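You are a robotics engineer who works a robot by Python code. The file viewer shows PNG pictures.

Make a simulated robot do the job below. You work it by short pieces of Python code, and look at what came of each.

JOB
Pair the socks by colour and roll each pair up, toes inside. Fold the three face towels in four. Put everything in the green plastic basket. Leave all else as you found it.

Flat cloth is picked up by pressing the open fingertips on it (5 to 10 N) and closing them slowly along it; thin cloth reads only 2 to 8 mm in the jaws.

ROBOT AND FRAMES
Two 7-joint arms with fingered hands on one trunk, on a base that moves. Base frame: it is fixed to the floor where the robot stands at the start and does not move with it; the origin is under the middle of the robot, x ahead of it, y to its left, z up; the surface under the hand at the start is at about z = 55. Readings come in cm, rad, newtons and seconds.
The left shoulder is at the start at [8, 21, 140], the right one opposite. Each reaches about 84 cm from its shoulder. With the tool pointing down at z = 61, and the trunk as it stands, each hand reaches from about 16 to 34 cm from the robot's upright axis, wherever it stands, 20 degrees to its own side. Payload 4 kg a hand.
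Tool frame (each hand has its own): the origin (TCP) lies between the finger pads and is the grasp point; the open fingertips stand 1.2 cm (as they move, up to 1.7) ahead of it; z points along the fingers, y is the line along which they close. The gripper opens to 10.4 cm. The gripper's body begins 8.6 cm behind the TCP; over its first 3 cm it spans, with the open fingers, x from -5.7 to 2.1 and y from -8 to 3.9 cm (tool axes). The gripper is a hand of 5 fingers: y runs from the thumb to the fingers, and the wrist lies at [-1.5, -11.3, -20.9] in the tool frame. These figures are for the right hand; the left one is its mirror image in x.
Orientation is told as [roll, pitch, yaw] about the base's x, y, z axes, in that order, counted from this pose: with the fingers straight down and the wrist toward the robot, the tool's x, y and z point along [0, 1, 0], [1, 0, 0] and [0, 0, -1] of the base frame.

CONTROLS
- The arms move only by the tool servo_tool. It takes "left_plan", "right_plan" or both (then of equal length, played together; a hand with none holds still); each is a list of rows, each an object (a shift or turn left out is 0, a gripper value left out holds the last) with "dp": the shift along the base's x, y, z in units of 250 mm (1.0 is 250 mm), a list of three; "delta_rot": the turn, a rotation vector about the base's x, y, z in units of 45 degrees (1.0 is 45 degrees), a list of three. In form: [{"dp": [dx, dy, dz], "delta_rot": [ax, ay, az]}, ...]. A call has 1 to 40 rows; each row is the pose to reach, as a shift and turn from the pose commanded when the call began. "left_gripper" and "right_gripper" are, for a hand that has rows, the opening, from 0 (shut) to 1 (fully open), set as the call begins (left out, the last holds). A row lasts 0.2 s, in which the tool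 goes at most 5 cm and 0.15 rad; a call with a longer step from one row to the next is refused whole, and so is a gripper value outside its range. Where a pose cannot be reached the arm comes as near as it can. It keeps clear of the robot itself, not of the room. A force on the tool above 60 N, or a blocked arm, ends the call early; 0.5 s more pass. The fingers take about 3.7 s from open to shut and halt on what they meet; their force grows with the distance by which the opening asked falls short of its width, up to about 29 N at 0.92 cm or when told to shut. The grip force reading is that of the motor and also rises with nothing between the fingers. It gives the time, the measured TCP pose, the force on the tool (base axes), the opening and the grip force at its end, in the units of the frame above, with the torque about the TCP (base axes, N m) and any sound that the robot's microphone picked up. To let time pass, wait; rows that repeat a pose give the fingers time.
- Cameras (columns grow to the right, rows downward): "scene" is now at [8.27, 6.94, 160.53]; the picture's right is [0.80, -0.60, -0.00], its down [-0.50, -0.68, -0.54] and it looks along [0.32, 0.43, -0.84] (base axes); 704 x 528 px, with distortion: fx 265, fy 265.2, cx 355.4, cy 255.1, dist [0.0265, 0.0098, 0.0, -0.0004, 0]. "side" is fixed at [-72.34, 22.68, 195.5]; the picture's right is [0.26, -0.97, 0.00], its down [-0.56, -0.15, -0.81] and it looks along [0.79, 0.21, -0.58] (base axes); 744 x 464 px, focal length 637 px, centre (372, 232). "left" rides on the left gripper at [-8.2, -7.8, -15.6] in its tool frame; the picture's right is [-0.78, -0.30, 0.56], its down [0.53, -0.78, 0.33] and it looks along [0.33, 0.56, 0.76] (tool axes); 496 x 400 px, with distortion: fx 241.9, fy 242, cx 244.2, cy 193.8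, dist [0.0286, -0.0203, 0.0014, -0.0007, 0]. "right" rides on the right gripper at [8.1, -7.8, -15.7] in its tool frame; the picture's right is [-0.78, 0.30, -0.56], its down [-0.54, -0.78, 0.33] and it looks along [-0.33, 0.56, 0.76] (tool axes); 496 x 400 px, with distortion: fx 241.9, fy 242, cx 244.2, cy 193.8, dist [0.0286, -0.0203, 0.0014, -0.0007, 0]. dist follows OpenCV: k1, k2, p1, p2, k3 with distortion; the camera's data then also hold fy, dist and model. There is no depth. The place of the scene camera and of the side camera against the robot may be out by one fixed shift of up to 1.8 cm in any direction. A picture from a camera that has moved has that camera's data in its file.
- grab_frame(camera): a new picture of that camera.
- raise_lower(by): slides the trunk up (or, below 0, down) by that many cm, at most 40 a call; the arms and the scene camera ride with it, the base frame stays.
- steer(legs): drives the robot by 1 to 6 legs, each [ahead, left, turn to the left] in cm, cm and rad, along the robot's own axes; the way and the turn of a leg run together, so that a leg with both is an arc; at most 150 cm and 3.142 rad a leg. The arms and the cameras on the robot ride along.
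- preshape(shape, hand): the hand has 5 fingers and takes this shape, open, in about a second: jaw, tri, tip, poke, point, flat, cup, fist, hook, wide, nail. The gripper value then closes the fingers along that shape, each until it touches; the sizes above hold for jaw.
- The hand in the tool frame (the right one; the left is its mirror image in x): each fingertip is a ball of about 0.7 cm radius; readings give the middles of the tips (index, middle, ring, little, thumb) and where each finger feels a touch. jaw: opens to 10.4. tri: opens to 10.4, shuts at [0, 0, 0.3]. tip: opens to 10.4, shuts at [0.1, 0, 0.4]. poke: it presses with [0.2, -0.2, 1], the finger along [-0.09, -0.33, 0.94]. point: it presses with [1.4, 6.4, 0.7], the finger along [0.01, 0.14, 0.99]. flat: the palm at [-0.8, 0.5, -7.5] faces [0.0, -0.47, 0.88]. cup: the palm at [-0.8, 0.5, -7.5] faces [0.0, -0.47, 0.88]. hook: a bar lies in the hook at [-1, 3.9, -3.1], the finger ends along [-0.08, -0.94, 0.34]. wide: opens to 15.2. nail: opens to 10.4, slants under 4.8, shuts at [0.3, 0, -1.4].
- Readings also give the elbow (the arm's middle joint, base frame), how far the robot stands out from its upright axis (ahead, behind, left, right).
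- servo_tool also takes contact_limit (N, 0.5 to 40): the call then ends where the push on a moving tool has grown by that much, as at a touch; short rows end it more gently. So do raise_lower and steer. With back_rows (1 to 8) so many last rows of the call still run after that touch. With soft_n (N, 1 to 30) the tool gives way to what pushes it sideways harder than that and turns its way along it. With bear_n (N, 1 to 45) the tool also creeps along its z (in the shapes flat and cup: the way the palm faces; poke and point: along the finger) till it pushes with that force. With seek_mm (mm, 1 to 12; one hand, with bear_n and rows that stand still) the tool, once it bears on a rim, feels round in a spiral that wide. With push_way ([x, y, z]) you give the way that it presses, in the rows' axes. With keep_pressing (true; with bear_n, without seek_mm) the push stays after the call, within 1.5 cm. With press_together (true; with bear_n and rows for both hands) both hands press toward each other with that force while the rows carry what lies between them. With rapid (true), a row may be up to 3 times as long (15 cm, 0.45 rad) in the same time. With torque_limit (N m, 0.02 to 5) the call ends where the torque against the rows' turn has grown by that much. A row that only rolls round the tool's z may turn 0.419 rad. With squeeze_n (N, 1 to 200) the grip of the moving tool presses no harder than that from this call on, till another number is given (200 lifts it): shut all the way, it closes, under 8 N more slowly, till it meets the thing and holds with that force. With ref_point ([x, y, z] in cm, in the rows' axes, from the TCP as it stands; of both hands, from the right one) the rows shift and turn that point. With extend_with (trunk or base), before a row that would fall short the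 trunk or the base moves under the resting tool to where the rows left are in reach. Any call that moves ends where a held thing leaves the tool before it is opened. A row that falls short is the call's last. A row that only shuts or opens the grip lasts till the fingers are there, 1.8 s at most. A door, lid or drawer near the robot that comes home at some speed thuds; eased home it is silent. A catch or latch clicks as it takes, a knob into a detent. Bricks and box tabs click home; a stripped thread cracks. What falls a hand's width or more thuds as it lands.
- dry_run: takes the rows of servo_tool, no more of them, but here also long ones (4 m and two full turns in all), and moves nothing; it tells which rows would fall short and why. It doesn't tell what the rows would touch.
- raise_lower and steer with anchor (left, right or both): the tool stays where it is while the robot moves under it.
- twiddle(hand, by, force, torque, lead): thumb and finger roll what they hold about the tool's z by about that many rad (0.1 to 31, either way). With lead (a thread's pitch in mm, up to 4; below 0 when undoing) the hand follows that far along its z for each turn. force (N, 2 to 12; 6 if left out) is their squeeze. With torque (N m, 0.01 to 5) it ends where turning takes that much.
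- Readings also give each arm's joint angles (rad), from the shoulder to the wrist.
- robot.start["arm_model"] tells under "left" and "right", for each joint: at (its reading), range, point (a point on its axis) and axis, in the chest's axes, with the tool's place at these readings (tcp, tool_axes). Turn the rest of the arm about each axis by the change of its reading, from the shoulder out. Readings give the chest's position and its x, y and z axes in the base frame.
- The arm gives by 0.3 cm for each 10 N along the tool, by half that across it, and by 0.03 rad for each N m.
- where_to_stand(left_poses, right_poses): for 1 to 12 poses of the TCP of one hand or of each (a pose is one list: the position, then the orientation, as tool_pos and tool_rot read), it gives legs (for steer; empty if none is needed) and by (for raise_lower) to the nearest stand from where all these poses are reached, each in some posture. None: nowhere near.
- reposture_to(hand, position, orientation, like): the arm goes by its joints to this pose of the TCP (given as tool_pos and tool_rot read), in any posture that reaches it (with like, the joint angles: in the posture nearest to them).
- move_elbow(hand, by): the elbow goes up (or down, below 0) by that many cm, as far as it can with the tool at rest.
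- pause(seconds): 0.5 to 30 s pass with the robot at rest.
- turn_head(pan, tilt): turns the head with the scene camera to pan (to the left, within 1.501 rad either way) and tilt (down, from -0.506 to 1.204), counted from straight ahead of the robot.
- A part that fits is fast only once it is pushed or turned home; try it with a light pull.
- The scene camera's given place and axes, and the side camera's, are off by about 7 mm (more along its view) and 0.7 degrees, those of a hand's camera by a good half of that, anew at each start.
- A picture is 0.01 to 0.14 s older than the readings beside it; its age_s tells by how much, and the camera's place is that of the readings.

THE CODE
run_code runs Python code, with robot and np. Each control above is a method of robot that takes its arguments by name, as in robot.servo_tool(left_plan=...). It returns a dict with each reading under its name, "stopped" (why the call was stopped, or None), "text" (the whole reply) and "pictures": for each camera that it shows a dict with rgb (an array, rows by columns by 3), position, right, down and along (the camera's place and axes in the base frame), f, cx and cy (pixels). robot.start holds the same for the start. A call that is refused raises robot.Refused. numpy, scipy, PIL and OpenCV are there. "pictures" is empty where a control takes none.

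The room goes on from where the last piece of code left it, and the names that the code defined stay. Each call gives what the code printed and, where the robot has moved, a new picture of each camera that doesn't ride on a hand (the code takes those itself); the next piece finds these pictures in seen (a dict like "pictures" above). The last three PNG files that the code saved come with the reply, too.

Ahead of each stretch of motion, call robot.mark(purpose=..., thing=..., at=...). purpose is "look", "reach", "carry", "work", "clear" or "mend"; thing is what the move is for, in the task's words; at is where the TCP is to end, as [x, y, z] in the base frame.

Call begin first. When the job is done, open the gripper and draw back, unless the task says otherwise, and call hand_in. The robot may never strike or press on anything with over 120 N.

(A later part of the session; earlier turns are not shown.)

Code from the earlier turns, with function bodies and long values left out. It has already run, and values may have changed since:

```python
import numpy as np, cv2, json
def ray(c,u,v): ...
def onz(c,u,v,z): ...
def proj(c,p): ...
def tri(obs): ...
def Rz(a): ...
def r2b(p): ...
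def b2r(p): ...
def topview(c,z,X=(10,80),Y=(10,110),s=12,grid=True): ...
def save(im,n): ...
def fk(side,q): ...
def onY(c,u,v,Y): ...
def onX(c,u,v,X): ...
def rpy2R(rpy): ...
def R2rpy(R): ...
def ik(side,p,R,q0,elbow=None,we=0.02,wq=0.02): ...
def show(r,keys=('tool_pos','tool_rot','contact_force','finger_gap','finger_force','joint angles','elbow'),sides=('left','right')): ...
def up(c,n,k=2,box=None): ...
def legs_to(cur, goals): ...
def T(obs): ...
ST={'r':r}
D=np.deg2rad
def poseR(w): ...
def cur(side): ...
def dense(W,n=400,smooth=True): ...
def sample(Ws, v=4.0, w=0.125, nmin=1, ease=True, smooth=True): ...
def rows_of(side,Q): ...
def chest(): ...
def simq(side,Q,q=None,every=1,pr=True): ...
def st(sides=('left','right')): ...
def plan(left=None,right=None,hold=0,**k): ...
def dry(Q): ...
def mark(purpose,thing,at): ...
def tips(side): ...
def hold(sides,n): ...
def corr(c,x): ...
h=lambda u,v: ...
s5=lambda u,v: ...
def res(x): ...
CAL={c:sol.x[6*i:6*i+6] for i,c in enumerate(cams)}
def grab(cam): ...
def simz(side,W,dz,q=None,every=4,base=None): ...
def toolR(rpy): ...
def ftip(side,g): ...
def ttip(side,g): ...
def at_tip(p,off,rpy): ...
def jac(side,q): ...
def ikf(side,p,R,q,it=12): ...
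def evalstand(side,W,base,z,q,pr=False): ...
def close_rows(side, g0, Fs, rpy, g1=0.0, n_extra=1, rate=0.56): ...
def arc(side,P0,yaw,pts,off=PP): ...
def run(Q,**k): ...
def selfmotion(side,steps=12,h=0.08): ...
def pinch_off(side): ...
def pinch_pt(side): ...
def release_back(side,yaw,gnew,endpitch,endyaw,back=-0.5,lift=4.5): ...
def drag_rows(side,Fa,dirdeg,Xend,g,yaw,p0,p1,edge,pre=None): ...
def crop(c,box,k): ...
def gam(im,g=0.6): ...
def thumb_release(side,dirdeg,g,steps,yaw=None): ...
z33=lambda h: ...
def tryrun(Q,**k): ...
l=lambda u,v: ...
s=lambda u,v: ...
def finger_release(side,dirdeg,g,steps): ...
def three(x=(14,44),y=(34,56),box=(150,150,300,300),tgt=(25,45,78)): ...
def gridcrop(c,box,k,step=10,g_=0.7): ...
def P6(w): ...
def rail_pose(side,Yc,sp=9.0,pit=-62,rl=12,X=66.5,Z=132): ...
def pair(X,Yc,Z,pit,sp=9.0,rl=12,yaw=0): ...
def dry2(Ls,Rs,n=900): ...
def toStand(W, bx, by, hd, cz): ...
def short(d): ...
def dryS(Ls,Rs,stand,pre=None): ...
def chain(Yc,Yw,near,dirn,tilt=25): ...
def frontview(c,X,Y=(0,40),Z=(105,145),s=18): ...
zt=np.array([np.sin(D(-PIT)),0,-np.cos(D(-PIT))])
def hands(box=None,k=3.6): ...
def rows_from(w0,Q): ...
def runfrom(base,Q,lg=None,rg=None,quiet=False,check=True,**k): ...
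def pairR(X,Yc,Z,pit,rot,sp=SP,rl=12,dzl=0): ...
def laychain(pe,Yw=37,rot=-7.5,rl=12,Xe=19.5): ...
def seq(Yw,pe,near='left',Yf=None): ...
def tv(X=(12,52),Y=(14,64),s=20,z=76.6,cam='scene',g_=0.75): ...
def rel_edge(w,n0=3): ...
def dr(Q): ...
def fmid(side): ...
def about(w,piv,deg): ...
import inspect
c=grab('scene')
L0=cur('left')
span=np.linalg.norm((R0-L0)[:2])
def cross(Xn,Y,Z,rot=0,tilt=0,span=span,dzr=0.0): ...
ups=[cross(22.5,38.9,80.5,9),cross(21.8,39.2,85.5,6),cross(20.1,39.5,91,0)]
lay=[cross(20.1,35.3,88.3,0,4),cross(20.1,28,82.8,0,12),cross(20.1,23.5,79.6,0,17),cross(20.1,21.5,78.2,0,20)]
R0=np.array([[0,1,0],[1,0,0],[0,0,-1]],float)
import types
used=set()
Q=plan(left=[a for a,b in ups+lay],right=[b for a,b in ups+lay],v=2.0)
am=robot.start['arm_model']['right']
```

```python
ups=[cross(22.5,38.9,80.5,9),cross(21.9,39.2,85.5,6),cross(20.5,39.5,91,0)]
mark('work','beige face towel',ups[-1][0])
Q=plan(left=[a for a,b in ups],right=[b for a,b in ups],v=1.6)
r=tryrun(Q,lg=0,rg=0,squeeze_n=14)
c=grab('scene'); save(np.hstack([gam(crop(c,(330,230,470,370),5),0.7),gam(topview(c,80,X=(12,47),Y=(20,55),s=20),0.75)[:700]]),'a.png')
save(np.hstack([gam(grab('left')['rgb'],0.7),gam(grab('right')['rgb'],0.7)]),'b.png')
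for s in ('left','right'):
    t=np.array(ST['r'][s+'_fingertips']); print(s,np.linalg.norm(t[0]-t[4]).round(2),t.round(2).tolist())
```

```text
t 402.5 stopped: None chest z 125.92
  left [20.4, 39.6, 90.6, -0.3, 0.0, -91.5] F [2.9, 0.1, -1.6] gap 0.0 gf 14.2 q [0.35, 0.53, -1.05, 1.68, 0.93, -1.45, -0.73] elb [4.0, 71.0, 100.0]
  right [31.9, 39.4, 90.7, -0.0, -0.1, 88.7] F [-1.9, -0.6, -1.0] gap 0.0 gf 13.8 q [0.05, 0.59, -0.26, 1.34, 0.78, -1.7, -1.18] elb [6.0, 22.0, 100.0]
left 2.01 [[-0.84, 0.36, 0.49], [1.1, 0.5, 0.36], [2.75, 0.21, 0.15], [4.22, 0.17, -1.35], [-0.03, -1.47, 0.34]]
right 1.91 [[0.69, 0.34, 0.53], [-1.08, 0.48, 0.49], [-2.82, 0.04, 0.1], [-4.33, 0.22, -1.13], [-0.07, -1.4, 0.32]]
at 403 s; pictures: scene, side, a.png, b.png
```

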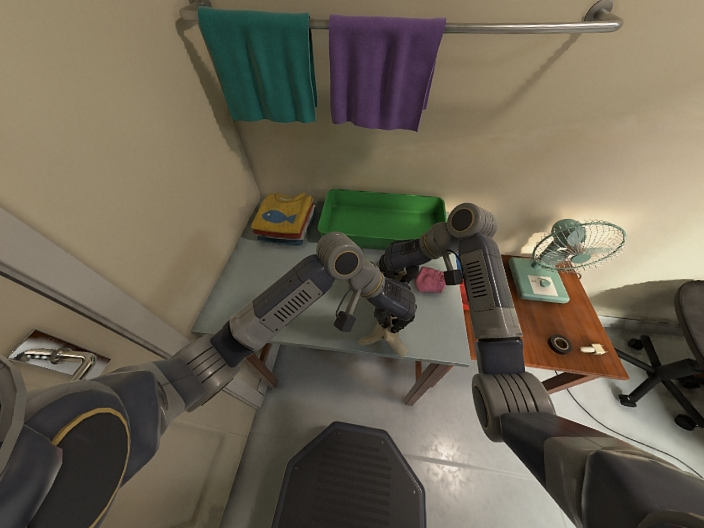

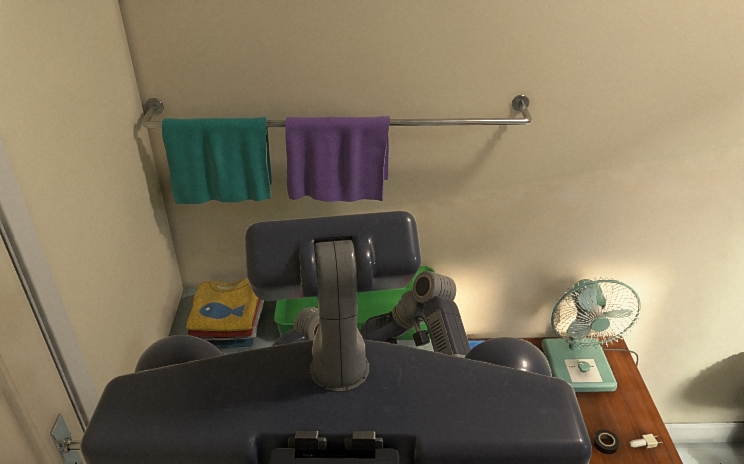

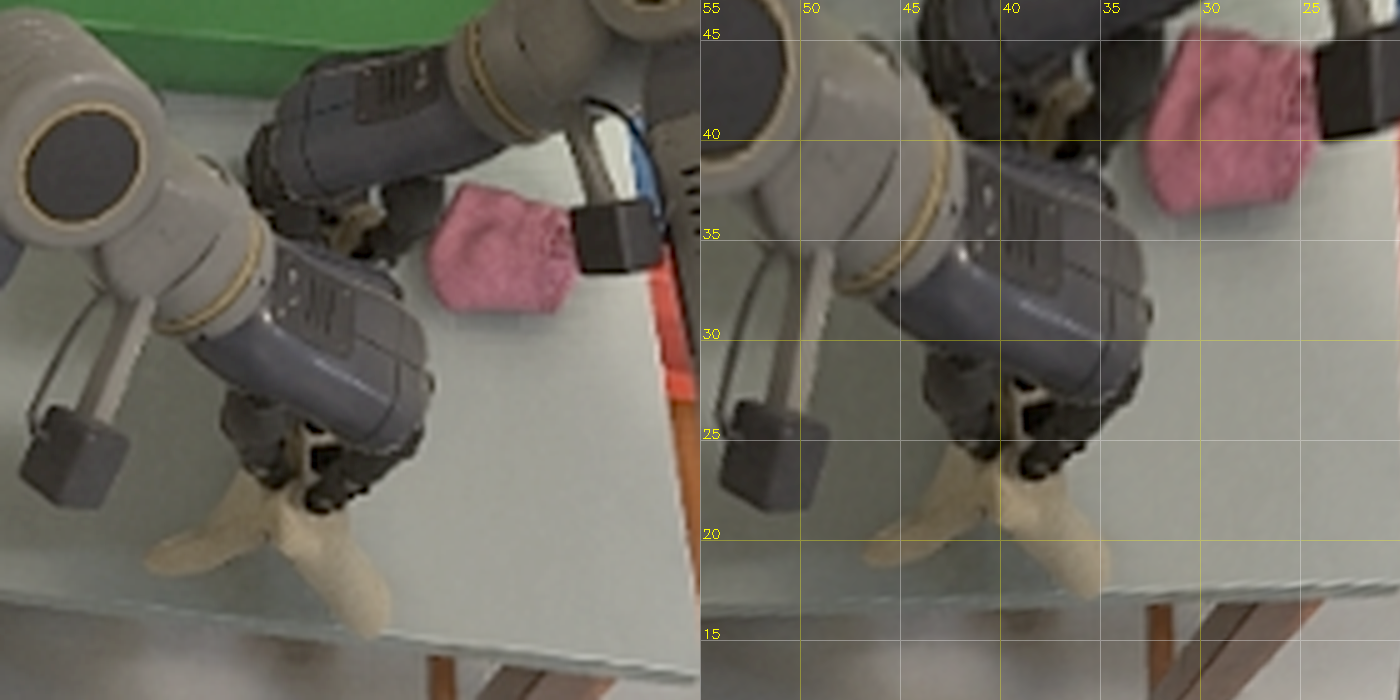

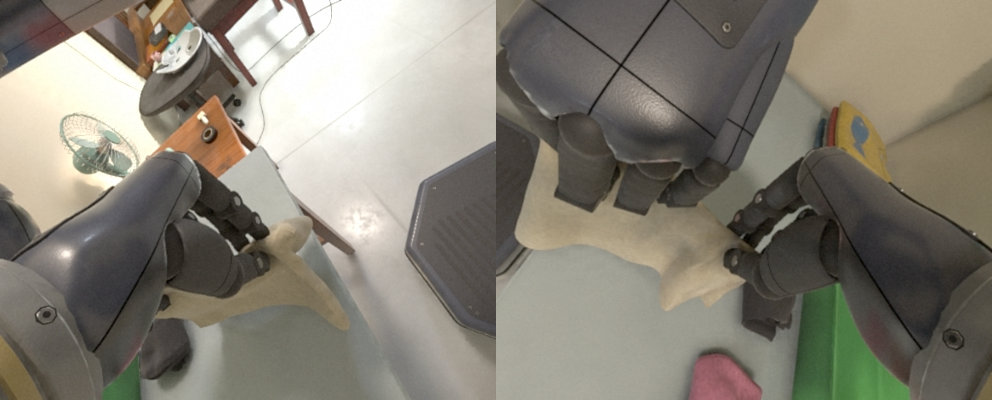

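```python
Lc=grab('left'); Rc_=grab('right'); Sc=grab('scene')
save(np.hstack([gridcrop(Lc,(140,190,370,350),4),gridcrop(Rc_,(0,140,300,340),3.2)]),'a.png')
save(gridcrop(Sc,(340,280,440,370),9),'b.png')
```

```text
at 404 s; pictures: a.png, b.png
```

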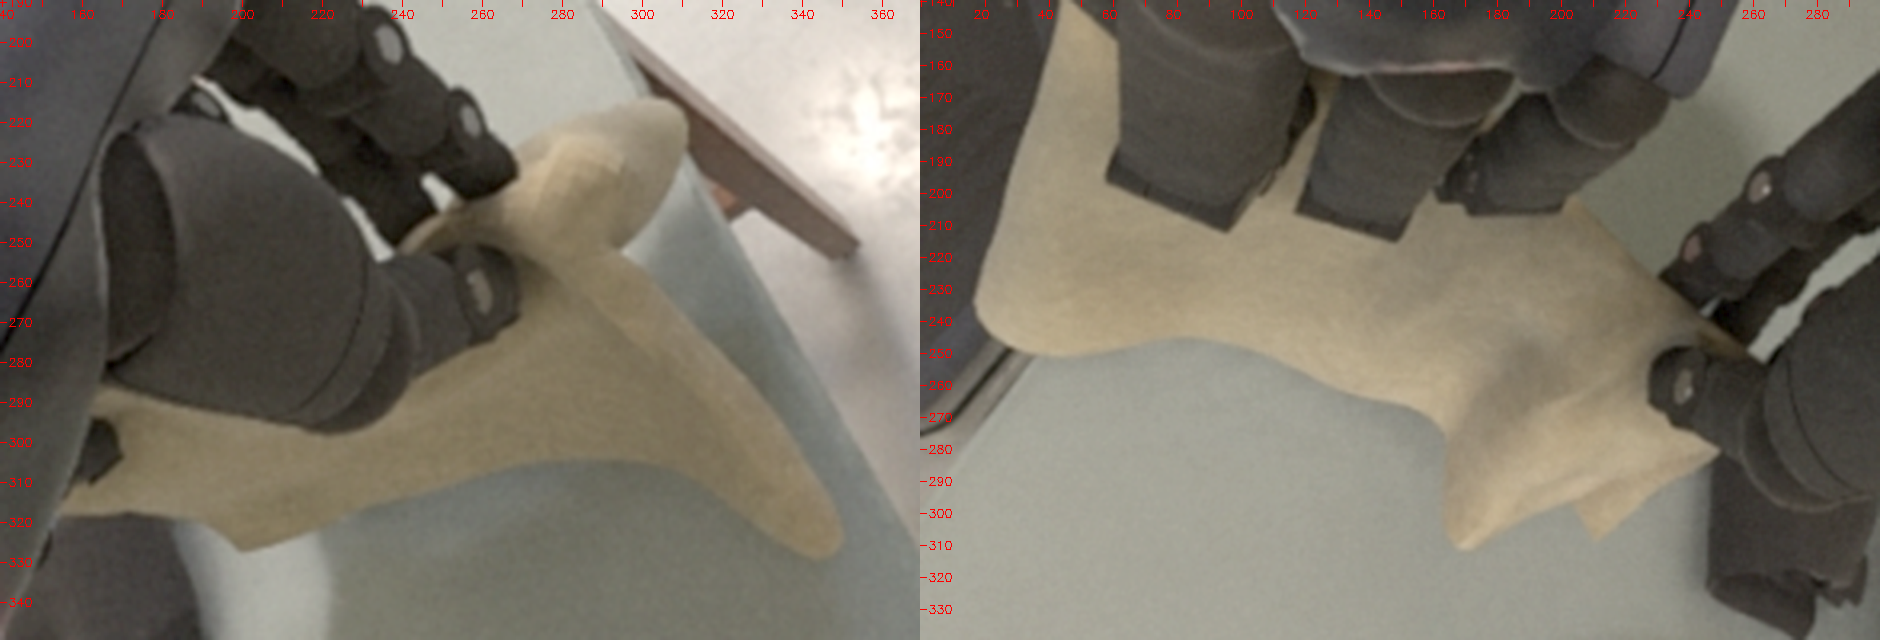

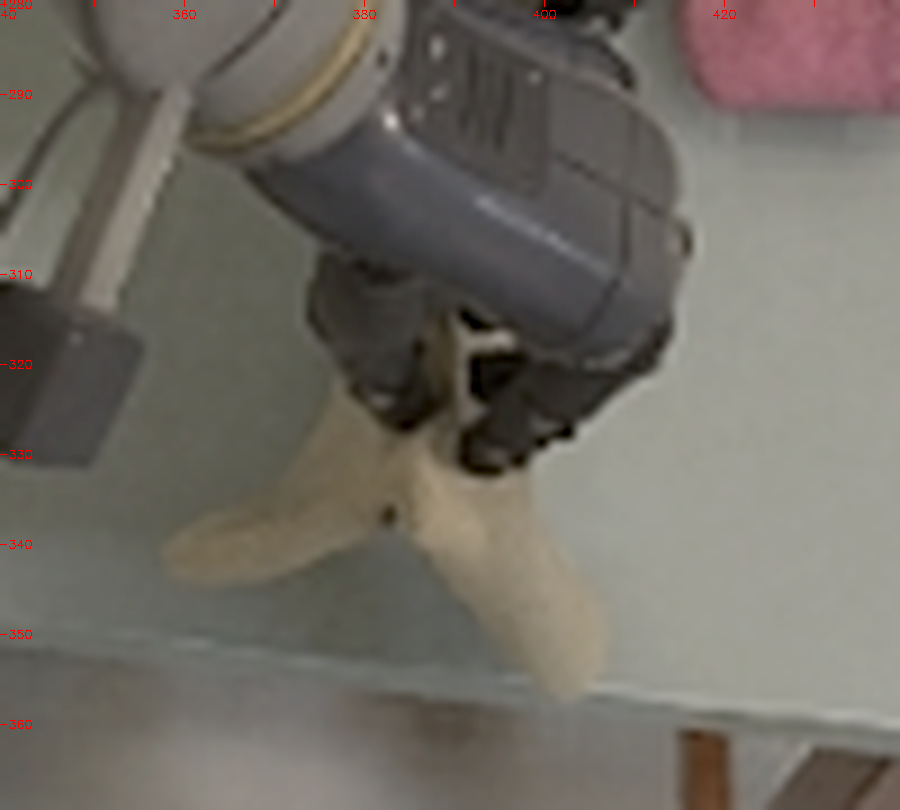

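```python
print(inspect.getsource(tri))
print('+Y corner',T([(Lc,(348,326)),(Sc,(358.5,341.5))]))
print('-Y corner',T([(Lc,(308,219)),(Sc,(403.5,355.5)),(Rc_,(20,238))]))
print(T([(Lc,(308,219)),(Rc_,(20,238))]))
for uv in [(170,310),(211,307),(249,281),(160,272),(85,246)]: print(uv,[np.round(onz(Rc_,uv,z),1).tolist() for z in (79.5,82,86)])
for uv in [(200,327),(290,305)]: print(uv,[np.round(onz(Lc,uv,z),1).tolist() for z in (79.5,82,86)])
```

```text
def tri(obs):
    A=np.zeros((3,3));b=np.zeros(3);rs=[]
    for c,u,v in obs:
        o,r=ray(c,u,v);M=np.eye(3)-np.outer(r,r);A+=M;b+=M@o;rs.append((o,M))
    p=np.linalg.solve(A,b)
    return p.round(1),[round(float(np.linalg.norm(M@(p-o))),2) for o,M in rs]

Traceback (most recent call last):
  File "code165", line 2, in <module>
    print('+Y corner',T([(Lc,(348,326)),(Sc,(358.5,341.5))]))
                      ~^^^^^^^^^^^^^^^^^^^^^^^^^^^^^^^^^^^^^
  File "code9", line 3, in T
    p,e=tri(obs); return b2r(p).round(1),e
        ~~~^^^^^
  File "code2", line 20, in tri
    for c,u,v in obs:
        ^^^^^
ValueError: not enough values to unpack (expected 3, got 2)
at 404 s; pictures: none, as the robot has not moved
```

```python
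print('+Y corner',T([(Lc,348,326),(Sc,358.5,341.5)]))
print('-Y corner',T([(Lc,308,219),(Sc,403.5,355.5),(Rc_,20,238)]))
print(T([(Lc,308,219),(Rc_,20,238)]))
for uv in [(170,310),(211,307),(249,281),(160,272),(85,246)]: print(uv,[np.round(onz(Rc_,*uv,z),1).tolist() for z in (79.5,82,86)])
for uv in [(200,327),(290,305)]: print(uv,[np.round(onz(Lc,*uv,z),1).tolist() for z in (79.5,82,86)])
```

```text
+Y corner (array([18.8, 46.8, 81.3]), [0.04, 0.04])
-Y corner (array([18. , 35.2, 78.5]), [0.04, 0.16, 0.14])
(array([17.9, 35.1, 78.3]), [0.05, 0.05])
(170, 310) [[22.5, 41.1, 79.5], [21.8, 40.7, 82.0], [20.6, 40.1, 86.0]]
(211, 307) [[26.1, 43.8, 79.5], [25.0, 43.2, 82.0], [23.3, 42.1, 86.0]]
(249, 281) [[28.7, 49.1, 79.5], [27.4, 47.9, 82.0], [25.3, 46.1, 86.0]]
(160, 272) [[19.3, 43.2, 79.5], [18.8, 42.6, 82.0], [18.1, 41.7, 86.0]]
(85, 246) [[12.4, 40.8, 79.5], [12.7, 40.5, 82.0], [13.0, 39.9, 86.0]]
(200, 327) [[25.2, 48.9, 79.5], [22.9, 48.9, 82.0], [19.2, 48.8, 86.0]]
(290, 305) [[12.1, 47.7, 79.5], [11.0, 47.8, 82.0], [9.3, 48.0, 86.0]]
at 404 s; pictures: none, as the robot has not moved
```

```python
lay=[cross(21.2,38.4,88.3,0,1),cross(21.5,35,86.9,0,5),cross(21.1,31,85.6,0,10),cross(20.6,26.5,82.8,0,15),cross(20.5,23.2,80.0,0,19),cross(20.5,21.4,78.5,0,21)]
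mark('work','beige face towel',lay[-1][0])
Q=plan(left=[a for a,b in lay],right=[b for a,b in lay],v=1.3)
r=tryrun(Q,lg=0,rg=0,squeeze_n=14)
c=grab('scene'); save(np.hstack([gam(crop(c,(370,240,510,380),5),0.7),gam(topview(c,77.5,X=(12,47),Y=(10,45),s=20),0.75)[:700]]),'a.png')
save(np.hstack([gam(crop(grab('left'),(120,140,420,400),3),0.7),gam(crop(grab('right'),(0,140,300,400),3),0.7)]),'b.png')
```

```text
t 408.4 stopped: None chest z 125.86
  left [20.5, 21.3, 78.5, 0.1, 21.0, -91.4] F [0.1, 0.9, 2.7] gap 0.0 gf 13.7 q [-0.64, 0.95, -0.99, 0.61, 0.9, -1.09, -0.49] elb [11.0, 52.0, 108.0]
  right [31.9, 21.4, 78.6, 0.0, -21.1, 88.9] F [-1.1, 2.0, 3.9] gap 0.0 gf 13.8 q [0.47, 0.67, -0.09, 0.6, 0.97, -1.73, -2.04] elb [6.0, 15.0, 101.0]
at 408 s; pictures: scene, side, a.png, b.png
```

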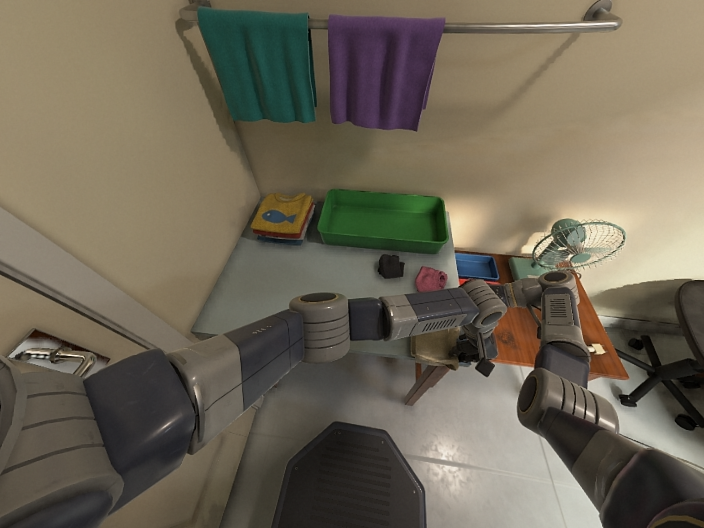

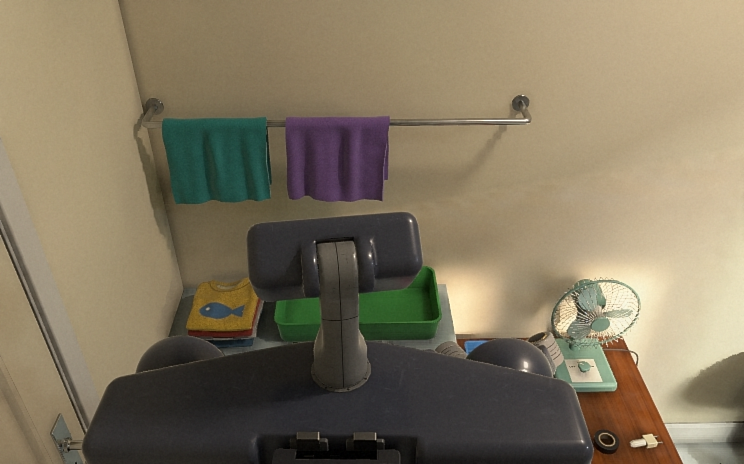

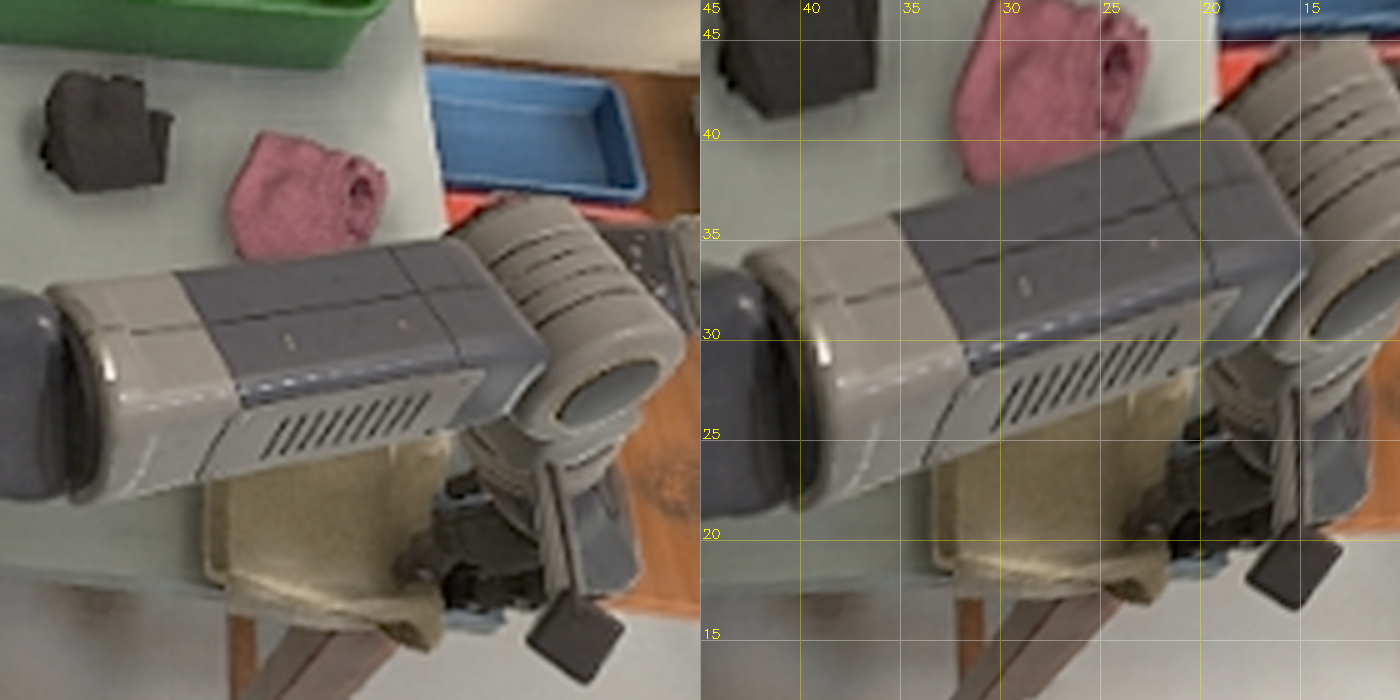

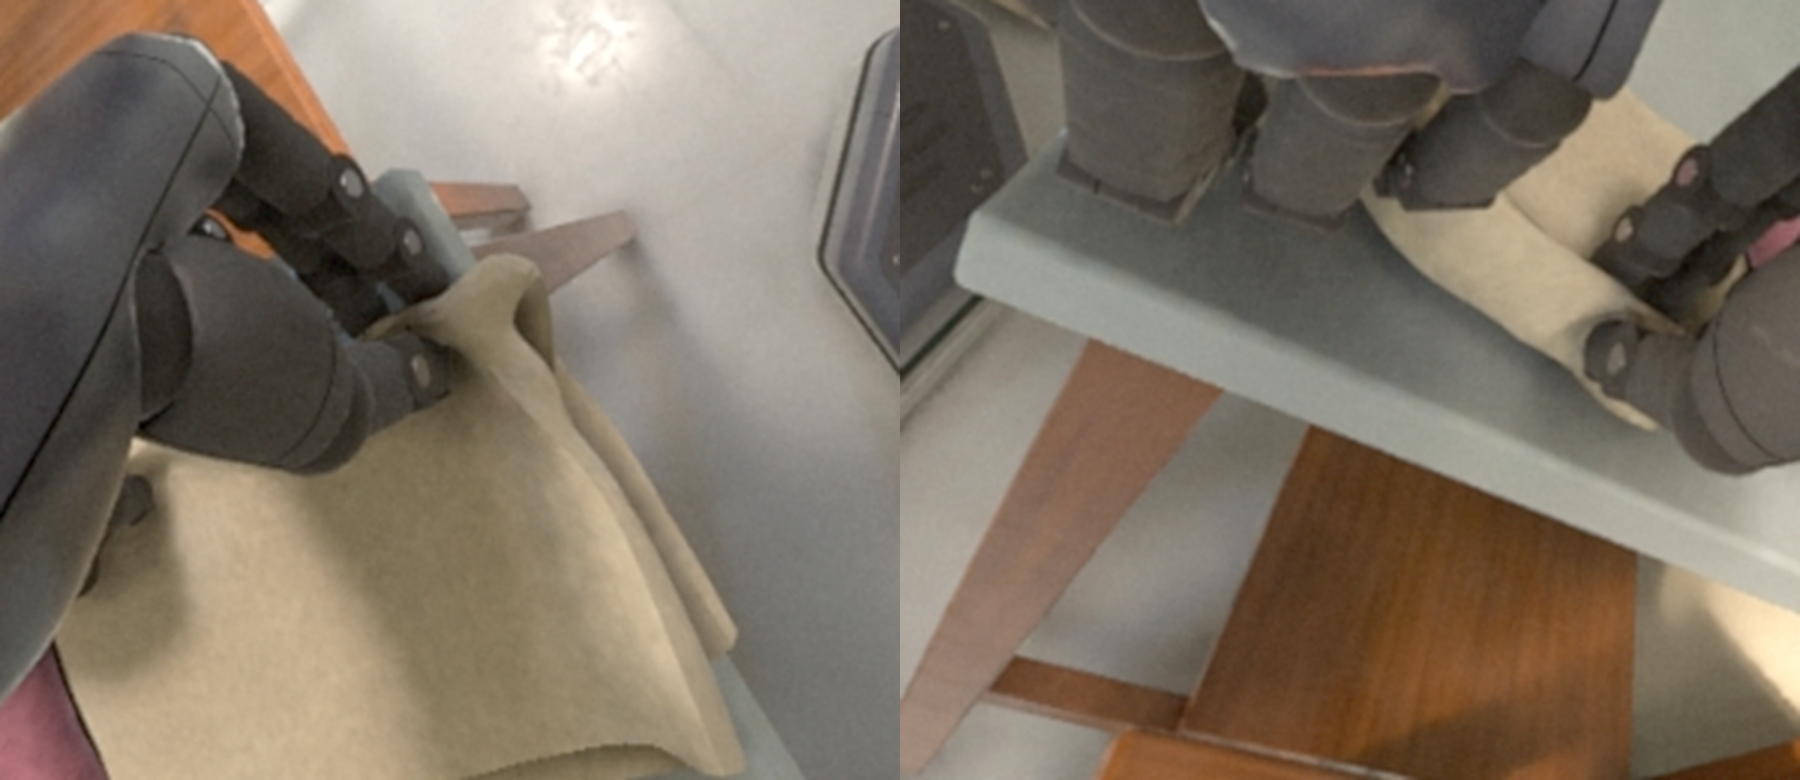

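```python
rl_=[cross(20.5,21.0,78.55,0,20),cross(20.5,20.5,78.6,0,19),cross(20.5,20.0,78.7,0,18),cross(20.5,19.6,78.8,0,17),cross(20.5,19.2,78.9,0,16),cross(20.5,18.6,79.2,0,14),cross(20.5,18.3,80.2,0,12),cross(20.6,18.8,82.0,0,9)]
Q1={'left':np.array([a for a,b in rl_]),'right':np.array([b for a,b in rl_])}
Q2=sample({'left':[rl_[-1][0],[21.5,23,87,0,3,-88],[25,37,96,0,-8,-65],[30,50,106,-3,-22,-40]],'right':[rl_[-1][1],[33,19.5,87,0,-8,85],[35,22,96,0,-14,65],[37,27,106,3,-25,42]]})
Q={s:np.vstack([Q1[s],Q2[s]]) for s in Q1}
dry(Q); _=simq('left',Q['left'],every=3); _=simq('right',Q['right'],every=3)
```

```text
rows 20 every row is in reach
left fingertips at the last pose, as now bent (base frame): [[16.3, 55.1, 105.7], [17.2, 56.8, 105.7], [17.6, 58.5, 105.8], [17.9, 60.0, 107.0], [15.0, 56.6, 105.0]]
right fingertips at the last pose, as now bent (base frame): [[28.7, 36.6, 105.7], [30.2, 35.6, 105.6], [31.3, 34.2, 105.7], [32.4, 33.0, 106.8], [28.3, 34.6, 105.0]]
[ 20.  21.  79.   0.  20. -92.] [-0.63  0.95 -0.98  0.6   0.91 -1.08 -0.51] 0.0 [ 11.  52. 107.]
[ 20.  20.  79.   0.  17. -92.] [-0.65  0.95 -0.96  0.59  0.93 -1.03 -0.53] 0.0 [ 11.  52. 108.]
[ 20.  18.  80.   0.  12. -92.] [-0.61  0.93 -0.95  0.67  0.94 -1.   -0.53] 0.0 [ 11.  53. 107.]
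[ 21.  22.  86.   0.   4. -89.] [-0.31  0.8  -0.95  1.12  0.87 -1.11 -0.46] 0.0 [ 11.  60. 104.]
[ 23.  31.  93.   0.  -4. -75.] [ 0.05  0.6  -0.92  1.59  0.74 -1.26 -0.34] 0.0 [  7.  67. 100.]
[ 26.  40.  99.  -0. -11. -59.] [ 0.33  0.45 -0.83  1.9   0.66 -1.37 -0.28] 0.0 [ 2. 70. 98.]
[ 30.  49. 105.  -3. -21. -42.] [ 0.51  0.42 -0.67  2.06  0.7  -1.4  -0.22] 0.0 [-0. 71. 98.]
[ 30.  50. 106.  -3. -22. -40.] [ 0.53  0.43 -0.65  2.08  0.71 -1.4  -0.21] 0.0 [-0. 71. 98.]
[ 32.  21.  79.   0. -20.  89.] [ 0.47  0.67 -0.1   0.61  0.96 -1.72 -2.03] 0.0 [  6.  15. 101.]
[ 32.  20.  79.   0. -17.  89.] [ 0.49  0.67 -0.11  0.64  0.93 -1.73 -2.01] 0.0 [  6.  14. 101.]
[ 32.  18.  80.   0. -12.  89.] [ 0.5   0.66 -0.14  0.77  0.88 -1.75 -1.94] 0.0 [  5.  14. 101.]
[33. 19. 86.  0. -8. 86.] [ 0.46  0.64 -0.13  1.03  0.86 -1.83 -1.7 ] 0.0 [  5.  15. 101.]
[ 34.  21.  93.   0. -11.  74.] [ 0.43  0.62 -0.06  1.25  0.91 -1.83 -1.4 ] 0.0 [  5.  16. 100.]
[ 36.  23.  99.   0. -16.  59.] [ 0.37  0.58  0.01  1.48  0.93 -1.75 -1.09] 0.0 [  5.  17. 100.]
[ 37.  26. 105.   3. -24.  44.] [ 0.27  0.55  0.05  1.71  0.89 -1.6  -0.74] 0.0 [ 4. 19. 99.]
[ 37.  27. 106.   3. -25.  42.] [ 0.26  0.54  0.05  1.74  0.87 -1.58 -0.7 ] 0.0 [ 4. 19. 99.]
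at 408 s; pictures: scene, side
```

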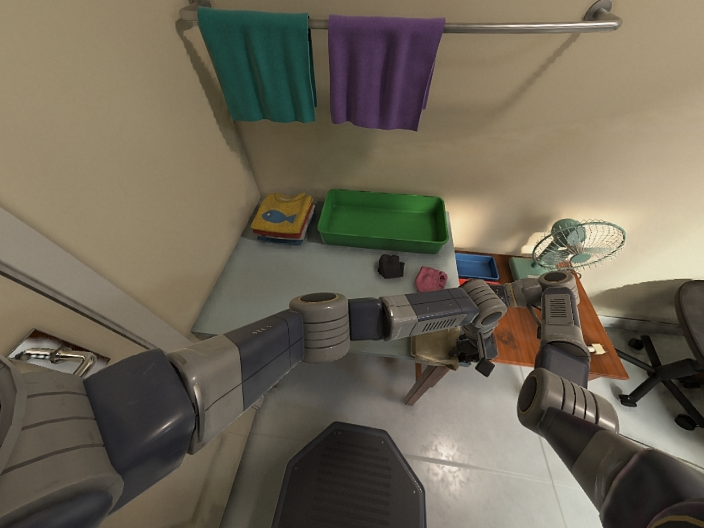

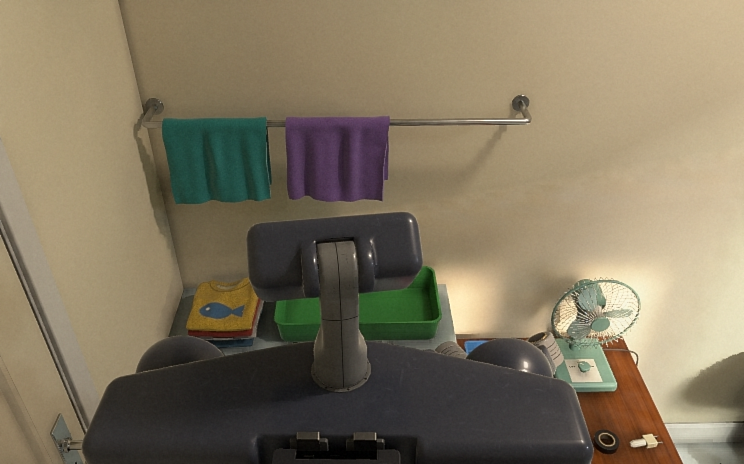

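```python
mark('clear','beige face towel',Q['left'][-1])
r=tryrun(Q,lg=4.2,rg=4.2)
c=grab('scene'); save(np.hstack([gam(crop(c,(370,240,510,380),5),0.7),gam(topview(c,77.3,X=(12,47),Y=(10,45),s=20),0.75)[:700]]),'a.png')
save(np.hstack([gam(grab('left')['rgb'],0.7),gam(grab('right')['rgb'],0.7)]),'b.png')
```

```text
t 412.8 stopped: None chest z 125.84
  left [30.0, 50.1, 106.0, -3.0, -21.9, -40.2] F [-2.3, -0.5, -2.9] gap 4.18 gf 0.0 q [0.59, 0.45, -0.73, 2.08, 0.72, -1.38, -0.18] elb [0.0, 73.0, 98.0]
  right [37.0, 27.0, 105.9, 3.0, -24.8, 42.1] F [0.2, -1.3, -2.3] gap 4.27 gf 0.1 q [0.26, 0.54, 0.06, 1.74, 0.88, -1.58, -0.7] elb [4.0, 20.0, 99.0]
at 413 s; pictures: scene, side, a.png, b.png
```

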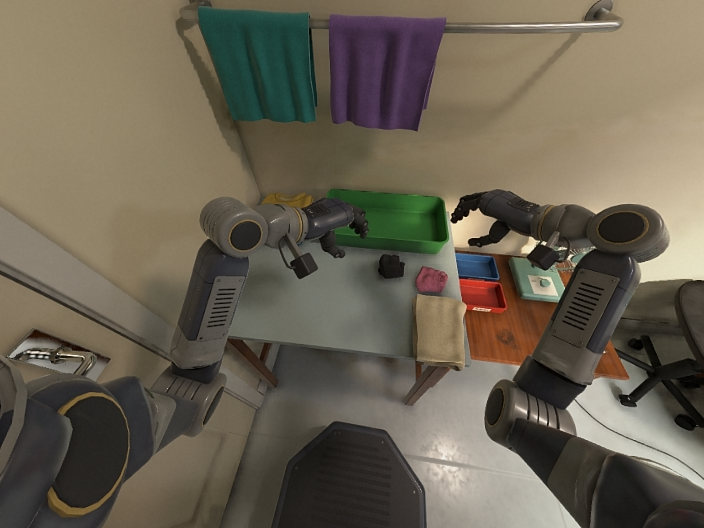

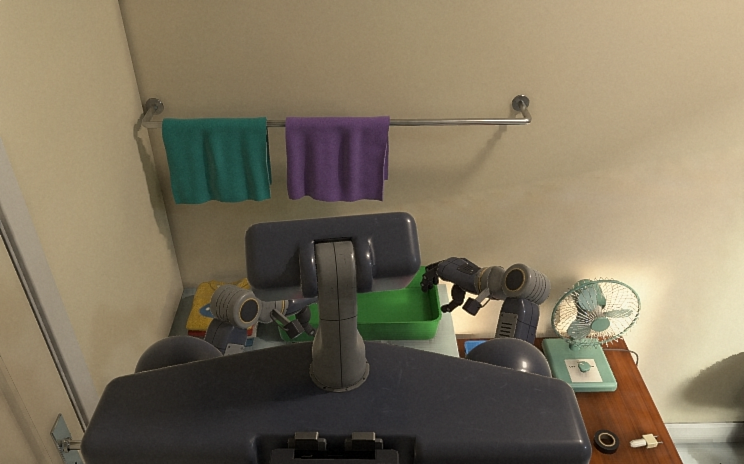

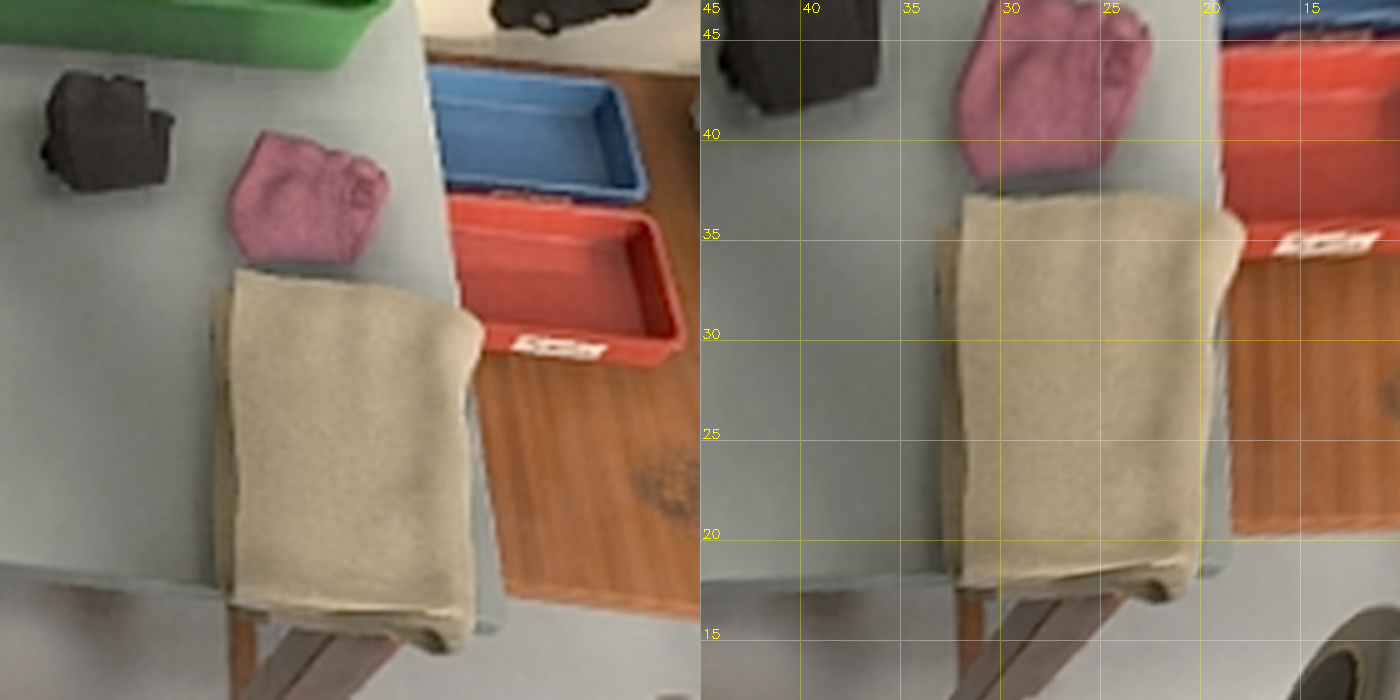

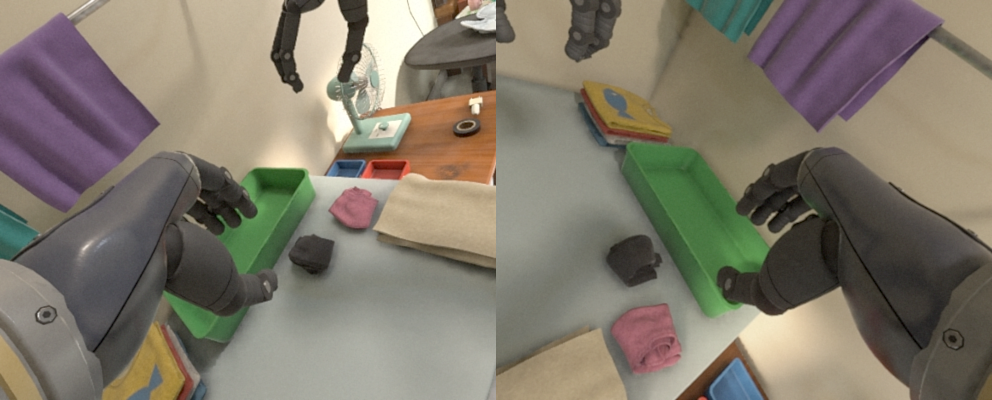

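```python
c=grab('scene'); s_=grab('side'); Rc_=grab('right'); Lc=grab('left')
save(np.vstack([gam(frontview(c,65.3,Y=(30,92),Z=(108,138),s=20),0.7),gam(frontview(s_,65.3,Y=(30,92),Z=(108,138),s=20),0.7)]),'a.png')
save(np.vstack([gam(frontview(Lc,65.3,Y=(30,70),Z=(108,138),s=20),0.7),gam(frontview(Rc_,65.3,Y=(30,70),Z=(108,138),s=20),0.7)]),'b.png')
print(CAL)
```

```text
{'left': array([-0.00247764, -0.00314604, -0.01420624, -0.39208784, -0.23049751,
        0.26071718]), 'right': array([-0.00622237, -0.00053651, -0.00178971, -0.22630529, -0.09055155,
        0.35109473]), 'scene': array([ 0.00573677,  0.0046096 , -0.00485906,  0.76754205,  1.51984244,
        0.32918848]), 'side': array([-0.0060062 , -0.0053008 , -0.00441429,  0.6180159 , -0.25099822,
       -0.10231501])}
at 413 s; pictures: a.png, b.png
```

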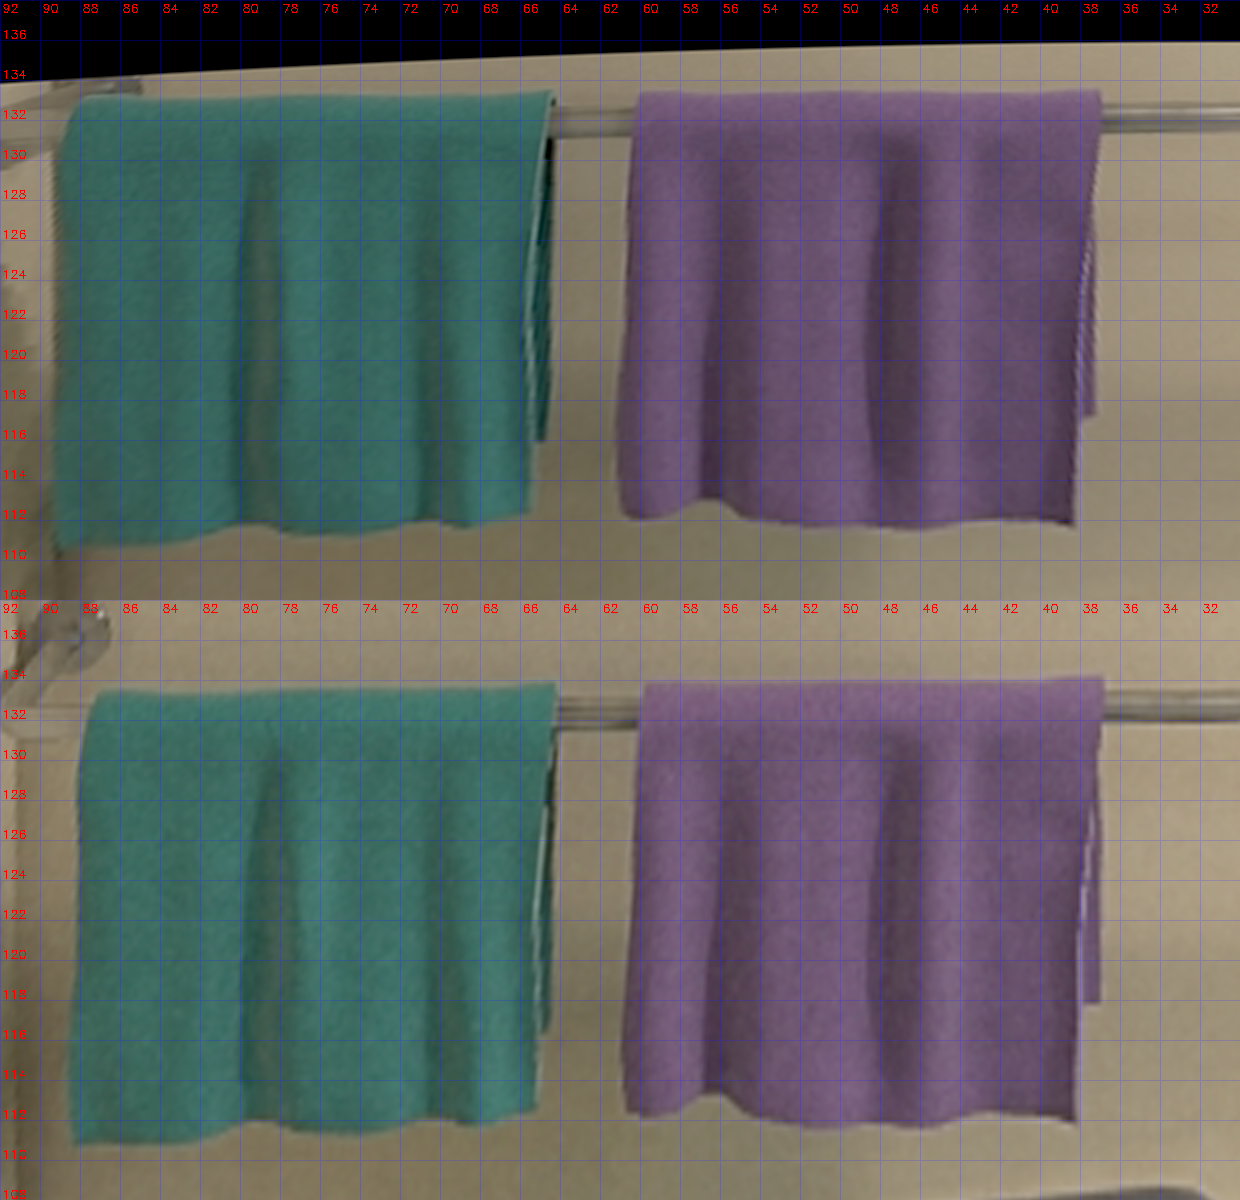

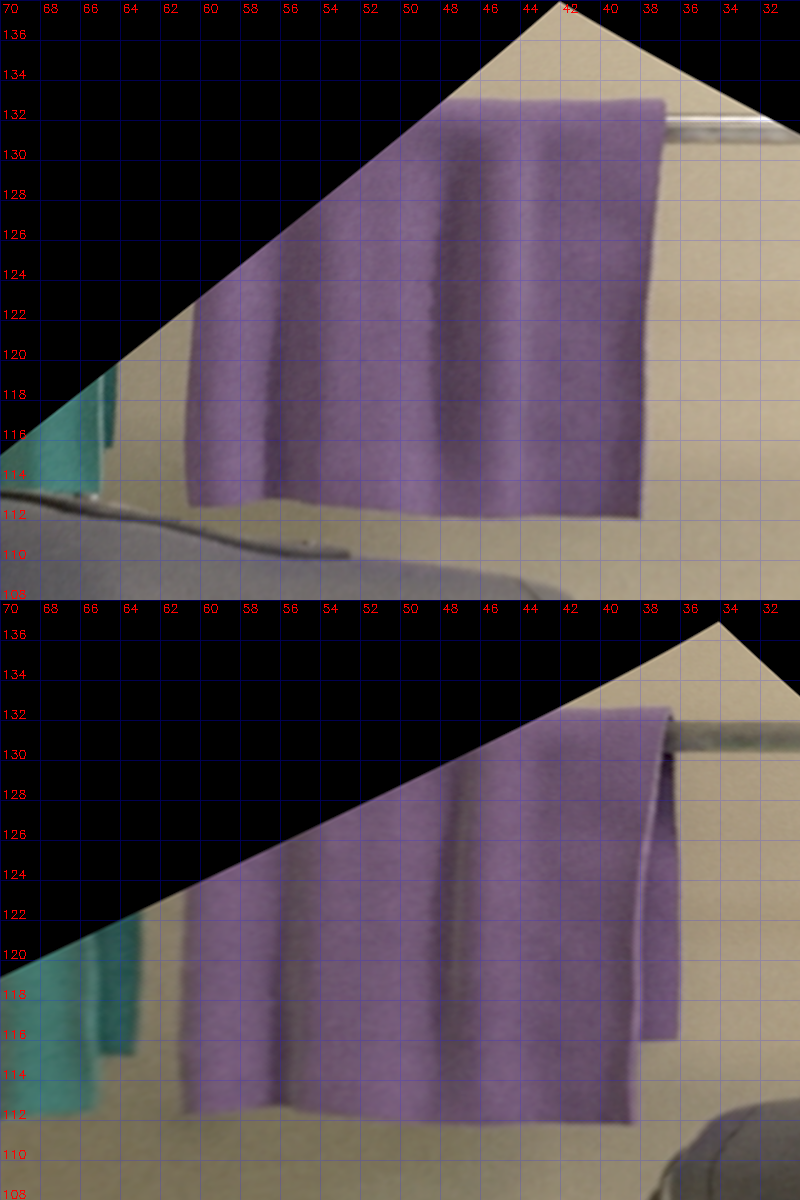

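```python
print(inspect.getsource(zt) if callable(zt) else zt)
pit=-64; ztv=np.array([-np.sin(D(pit))*np.cos(D(2)),-np.sin(D(pit))*np.sin(D(2)),-np.cos(D(pit))])
ax=np.array([66.0,48.5,132.1])
def railp(d,ax=ax,pit=pit,rl=12,sp=8.7):
    p=ax-d*ztv; return pairR(p[0],p[1],p[2],pit,2,sp=sp,rl=rl)
pre=railp(6.0)
Q=plan(left=[[42,55,124,-8,-45,-16],pre[0]],right=[[45,35,124,8,-46,19],pre[1]])
print(np.round(pre,1)); dry(Q)
Qf=plan(left=[[42,55,124,-8,-45,-16],pre[0],railp(0.5)[0]],right=[[45,35,124,8,-46,19],pre[1],railp(0.5)[1]]); dry(Qf)
_=simq('left',Qf['left'],every=3); _=simq('right',Qf['right'],every=3)
```

```text
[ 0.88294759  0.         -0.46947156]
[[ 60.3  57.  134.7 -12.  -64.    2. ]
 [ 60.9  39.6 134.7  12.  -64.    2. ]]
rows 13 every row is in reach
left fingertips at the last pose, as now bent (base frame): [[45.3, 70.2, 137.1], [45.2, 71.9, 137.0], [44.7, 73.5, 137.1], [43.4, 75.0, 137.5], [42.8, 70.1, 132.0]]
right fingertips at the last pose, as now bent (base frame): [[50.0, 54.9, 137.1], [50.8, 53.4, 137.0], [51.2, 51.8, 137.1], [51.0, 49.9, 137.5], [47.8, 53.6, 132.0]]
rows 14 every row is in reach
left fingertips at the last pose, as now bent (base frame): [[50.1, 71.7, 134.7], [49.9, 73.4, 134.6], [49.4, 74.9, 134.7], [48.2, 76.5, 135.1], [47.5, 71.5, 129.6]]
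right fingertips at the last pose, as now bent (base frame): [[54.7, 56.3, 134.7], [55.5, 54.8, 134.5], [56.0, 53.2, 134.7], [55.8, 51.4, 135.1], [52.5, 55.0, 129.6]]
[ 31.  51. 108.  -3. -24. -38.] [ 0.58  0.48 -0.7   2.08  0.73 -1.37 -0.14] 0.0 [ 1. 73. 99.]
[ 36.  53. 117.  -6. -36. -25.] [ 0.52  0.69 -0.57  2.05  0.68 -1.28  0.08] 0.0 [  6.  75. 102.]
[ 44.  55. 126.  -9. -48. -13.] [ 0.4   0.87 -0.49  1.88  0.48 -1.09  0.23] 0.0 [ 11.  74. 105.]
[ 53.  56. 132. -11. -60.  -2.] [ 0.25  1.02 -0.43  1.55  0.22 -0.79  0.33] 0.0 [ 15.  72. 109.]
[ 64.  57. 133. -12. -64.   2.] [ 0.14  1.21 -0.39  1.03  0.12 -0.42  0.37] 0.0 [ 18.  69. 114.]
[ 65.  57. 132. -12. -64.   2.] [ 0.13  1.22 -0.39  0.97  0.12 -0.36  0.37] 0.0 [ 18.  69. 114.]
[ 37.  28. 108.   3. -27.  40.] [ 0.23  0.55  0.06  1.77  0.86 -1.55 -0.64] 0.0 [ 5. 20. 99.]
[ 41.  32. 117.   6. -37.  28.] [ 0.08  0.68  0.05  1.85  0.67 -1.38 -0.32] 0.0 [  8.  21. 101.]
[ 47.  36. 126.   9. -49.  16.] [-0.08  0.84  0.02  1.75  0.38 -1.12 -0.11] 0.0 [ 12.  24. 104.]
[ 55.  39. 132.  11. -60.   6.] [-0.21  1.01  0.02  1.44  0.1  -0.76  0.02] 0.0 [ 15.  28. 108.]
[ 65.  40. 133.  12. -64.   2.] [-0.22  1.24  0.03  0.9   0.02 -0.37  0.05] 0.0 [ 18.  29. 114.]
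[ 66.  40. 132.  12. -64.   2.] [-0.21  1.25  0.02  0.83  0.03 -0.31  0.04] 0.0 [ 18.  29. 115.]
at 413 s; pictures: scene, side
```

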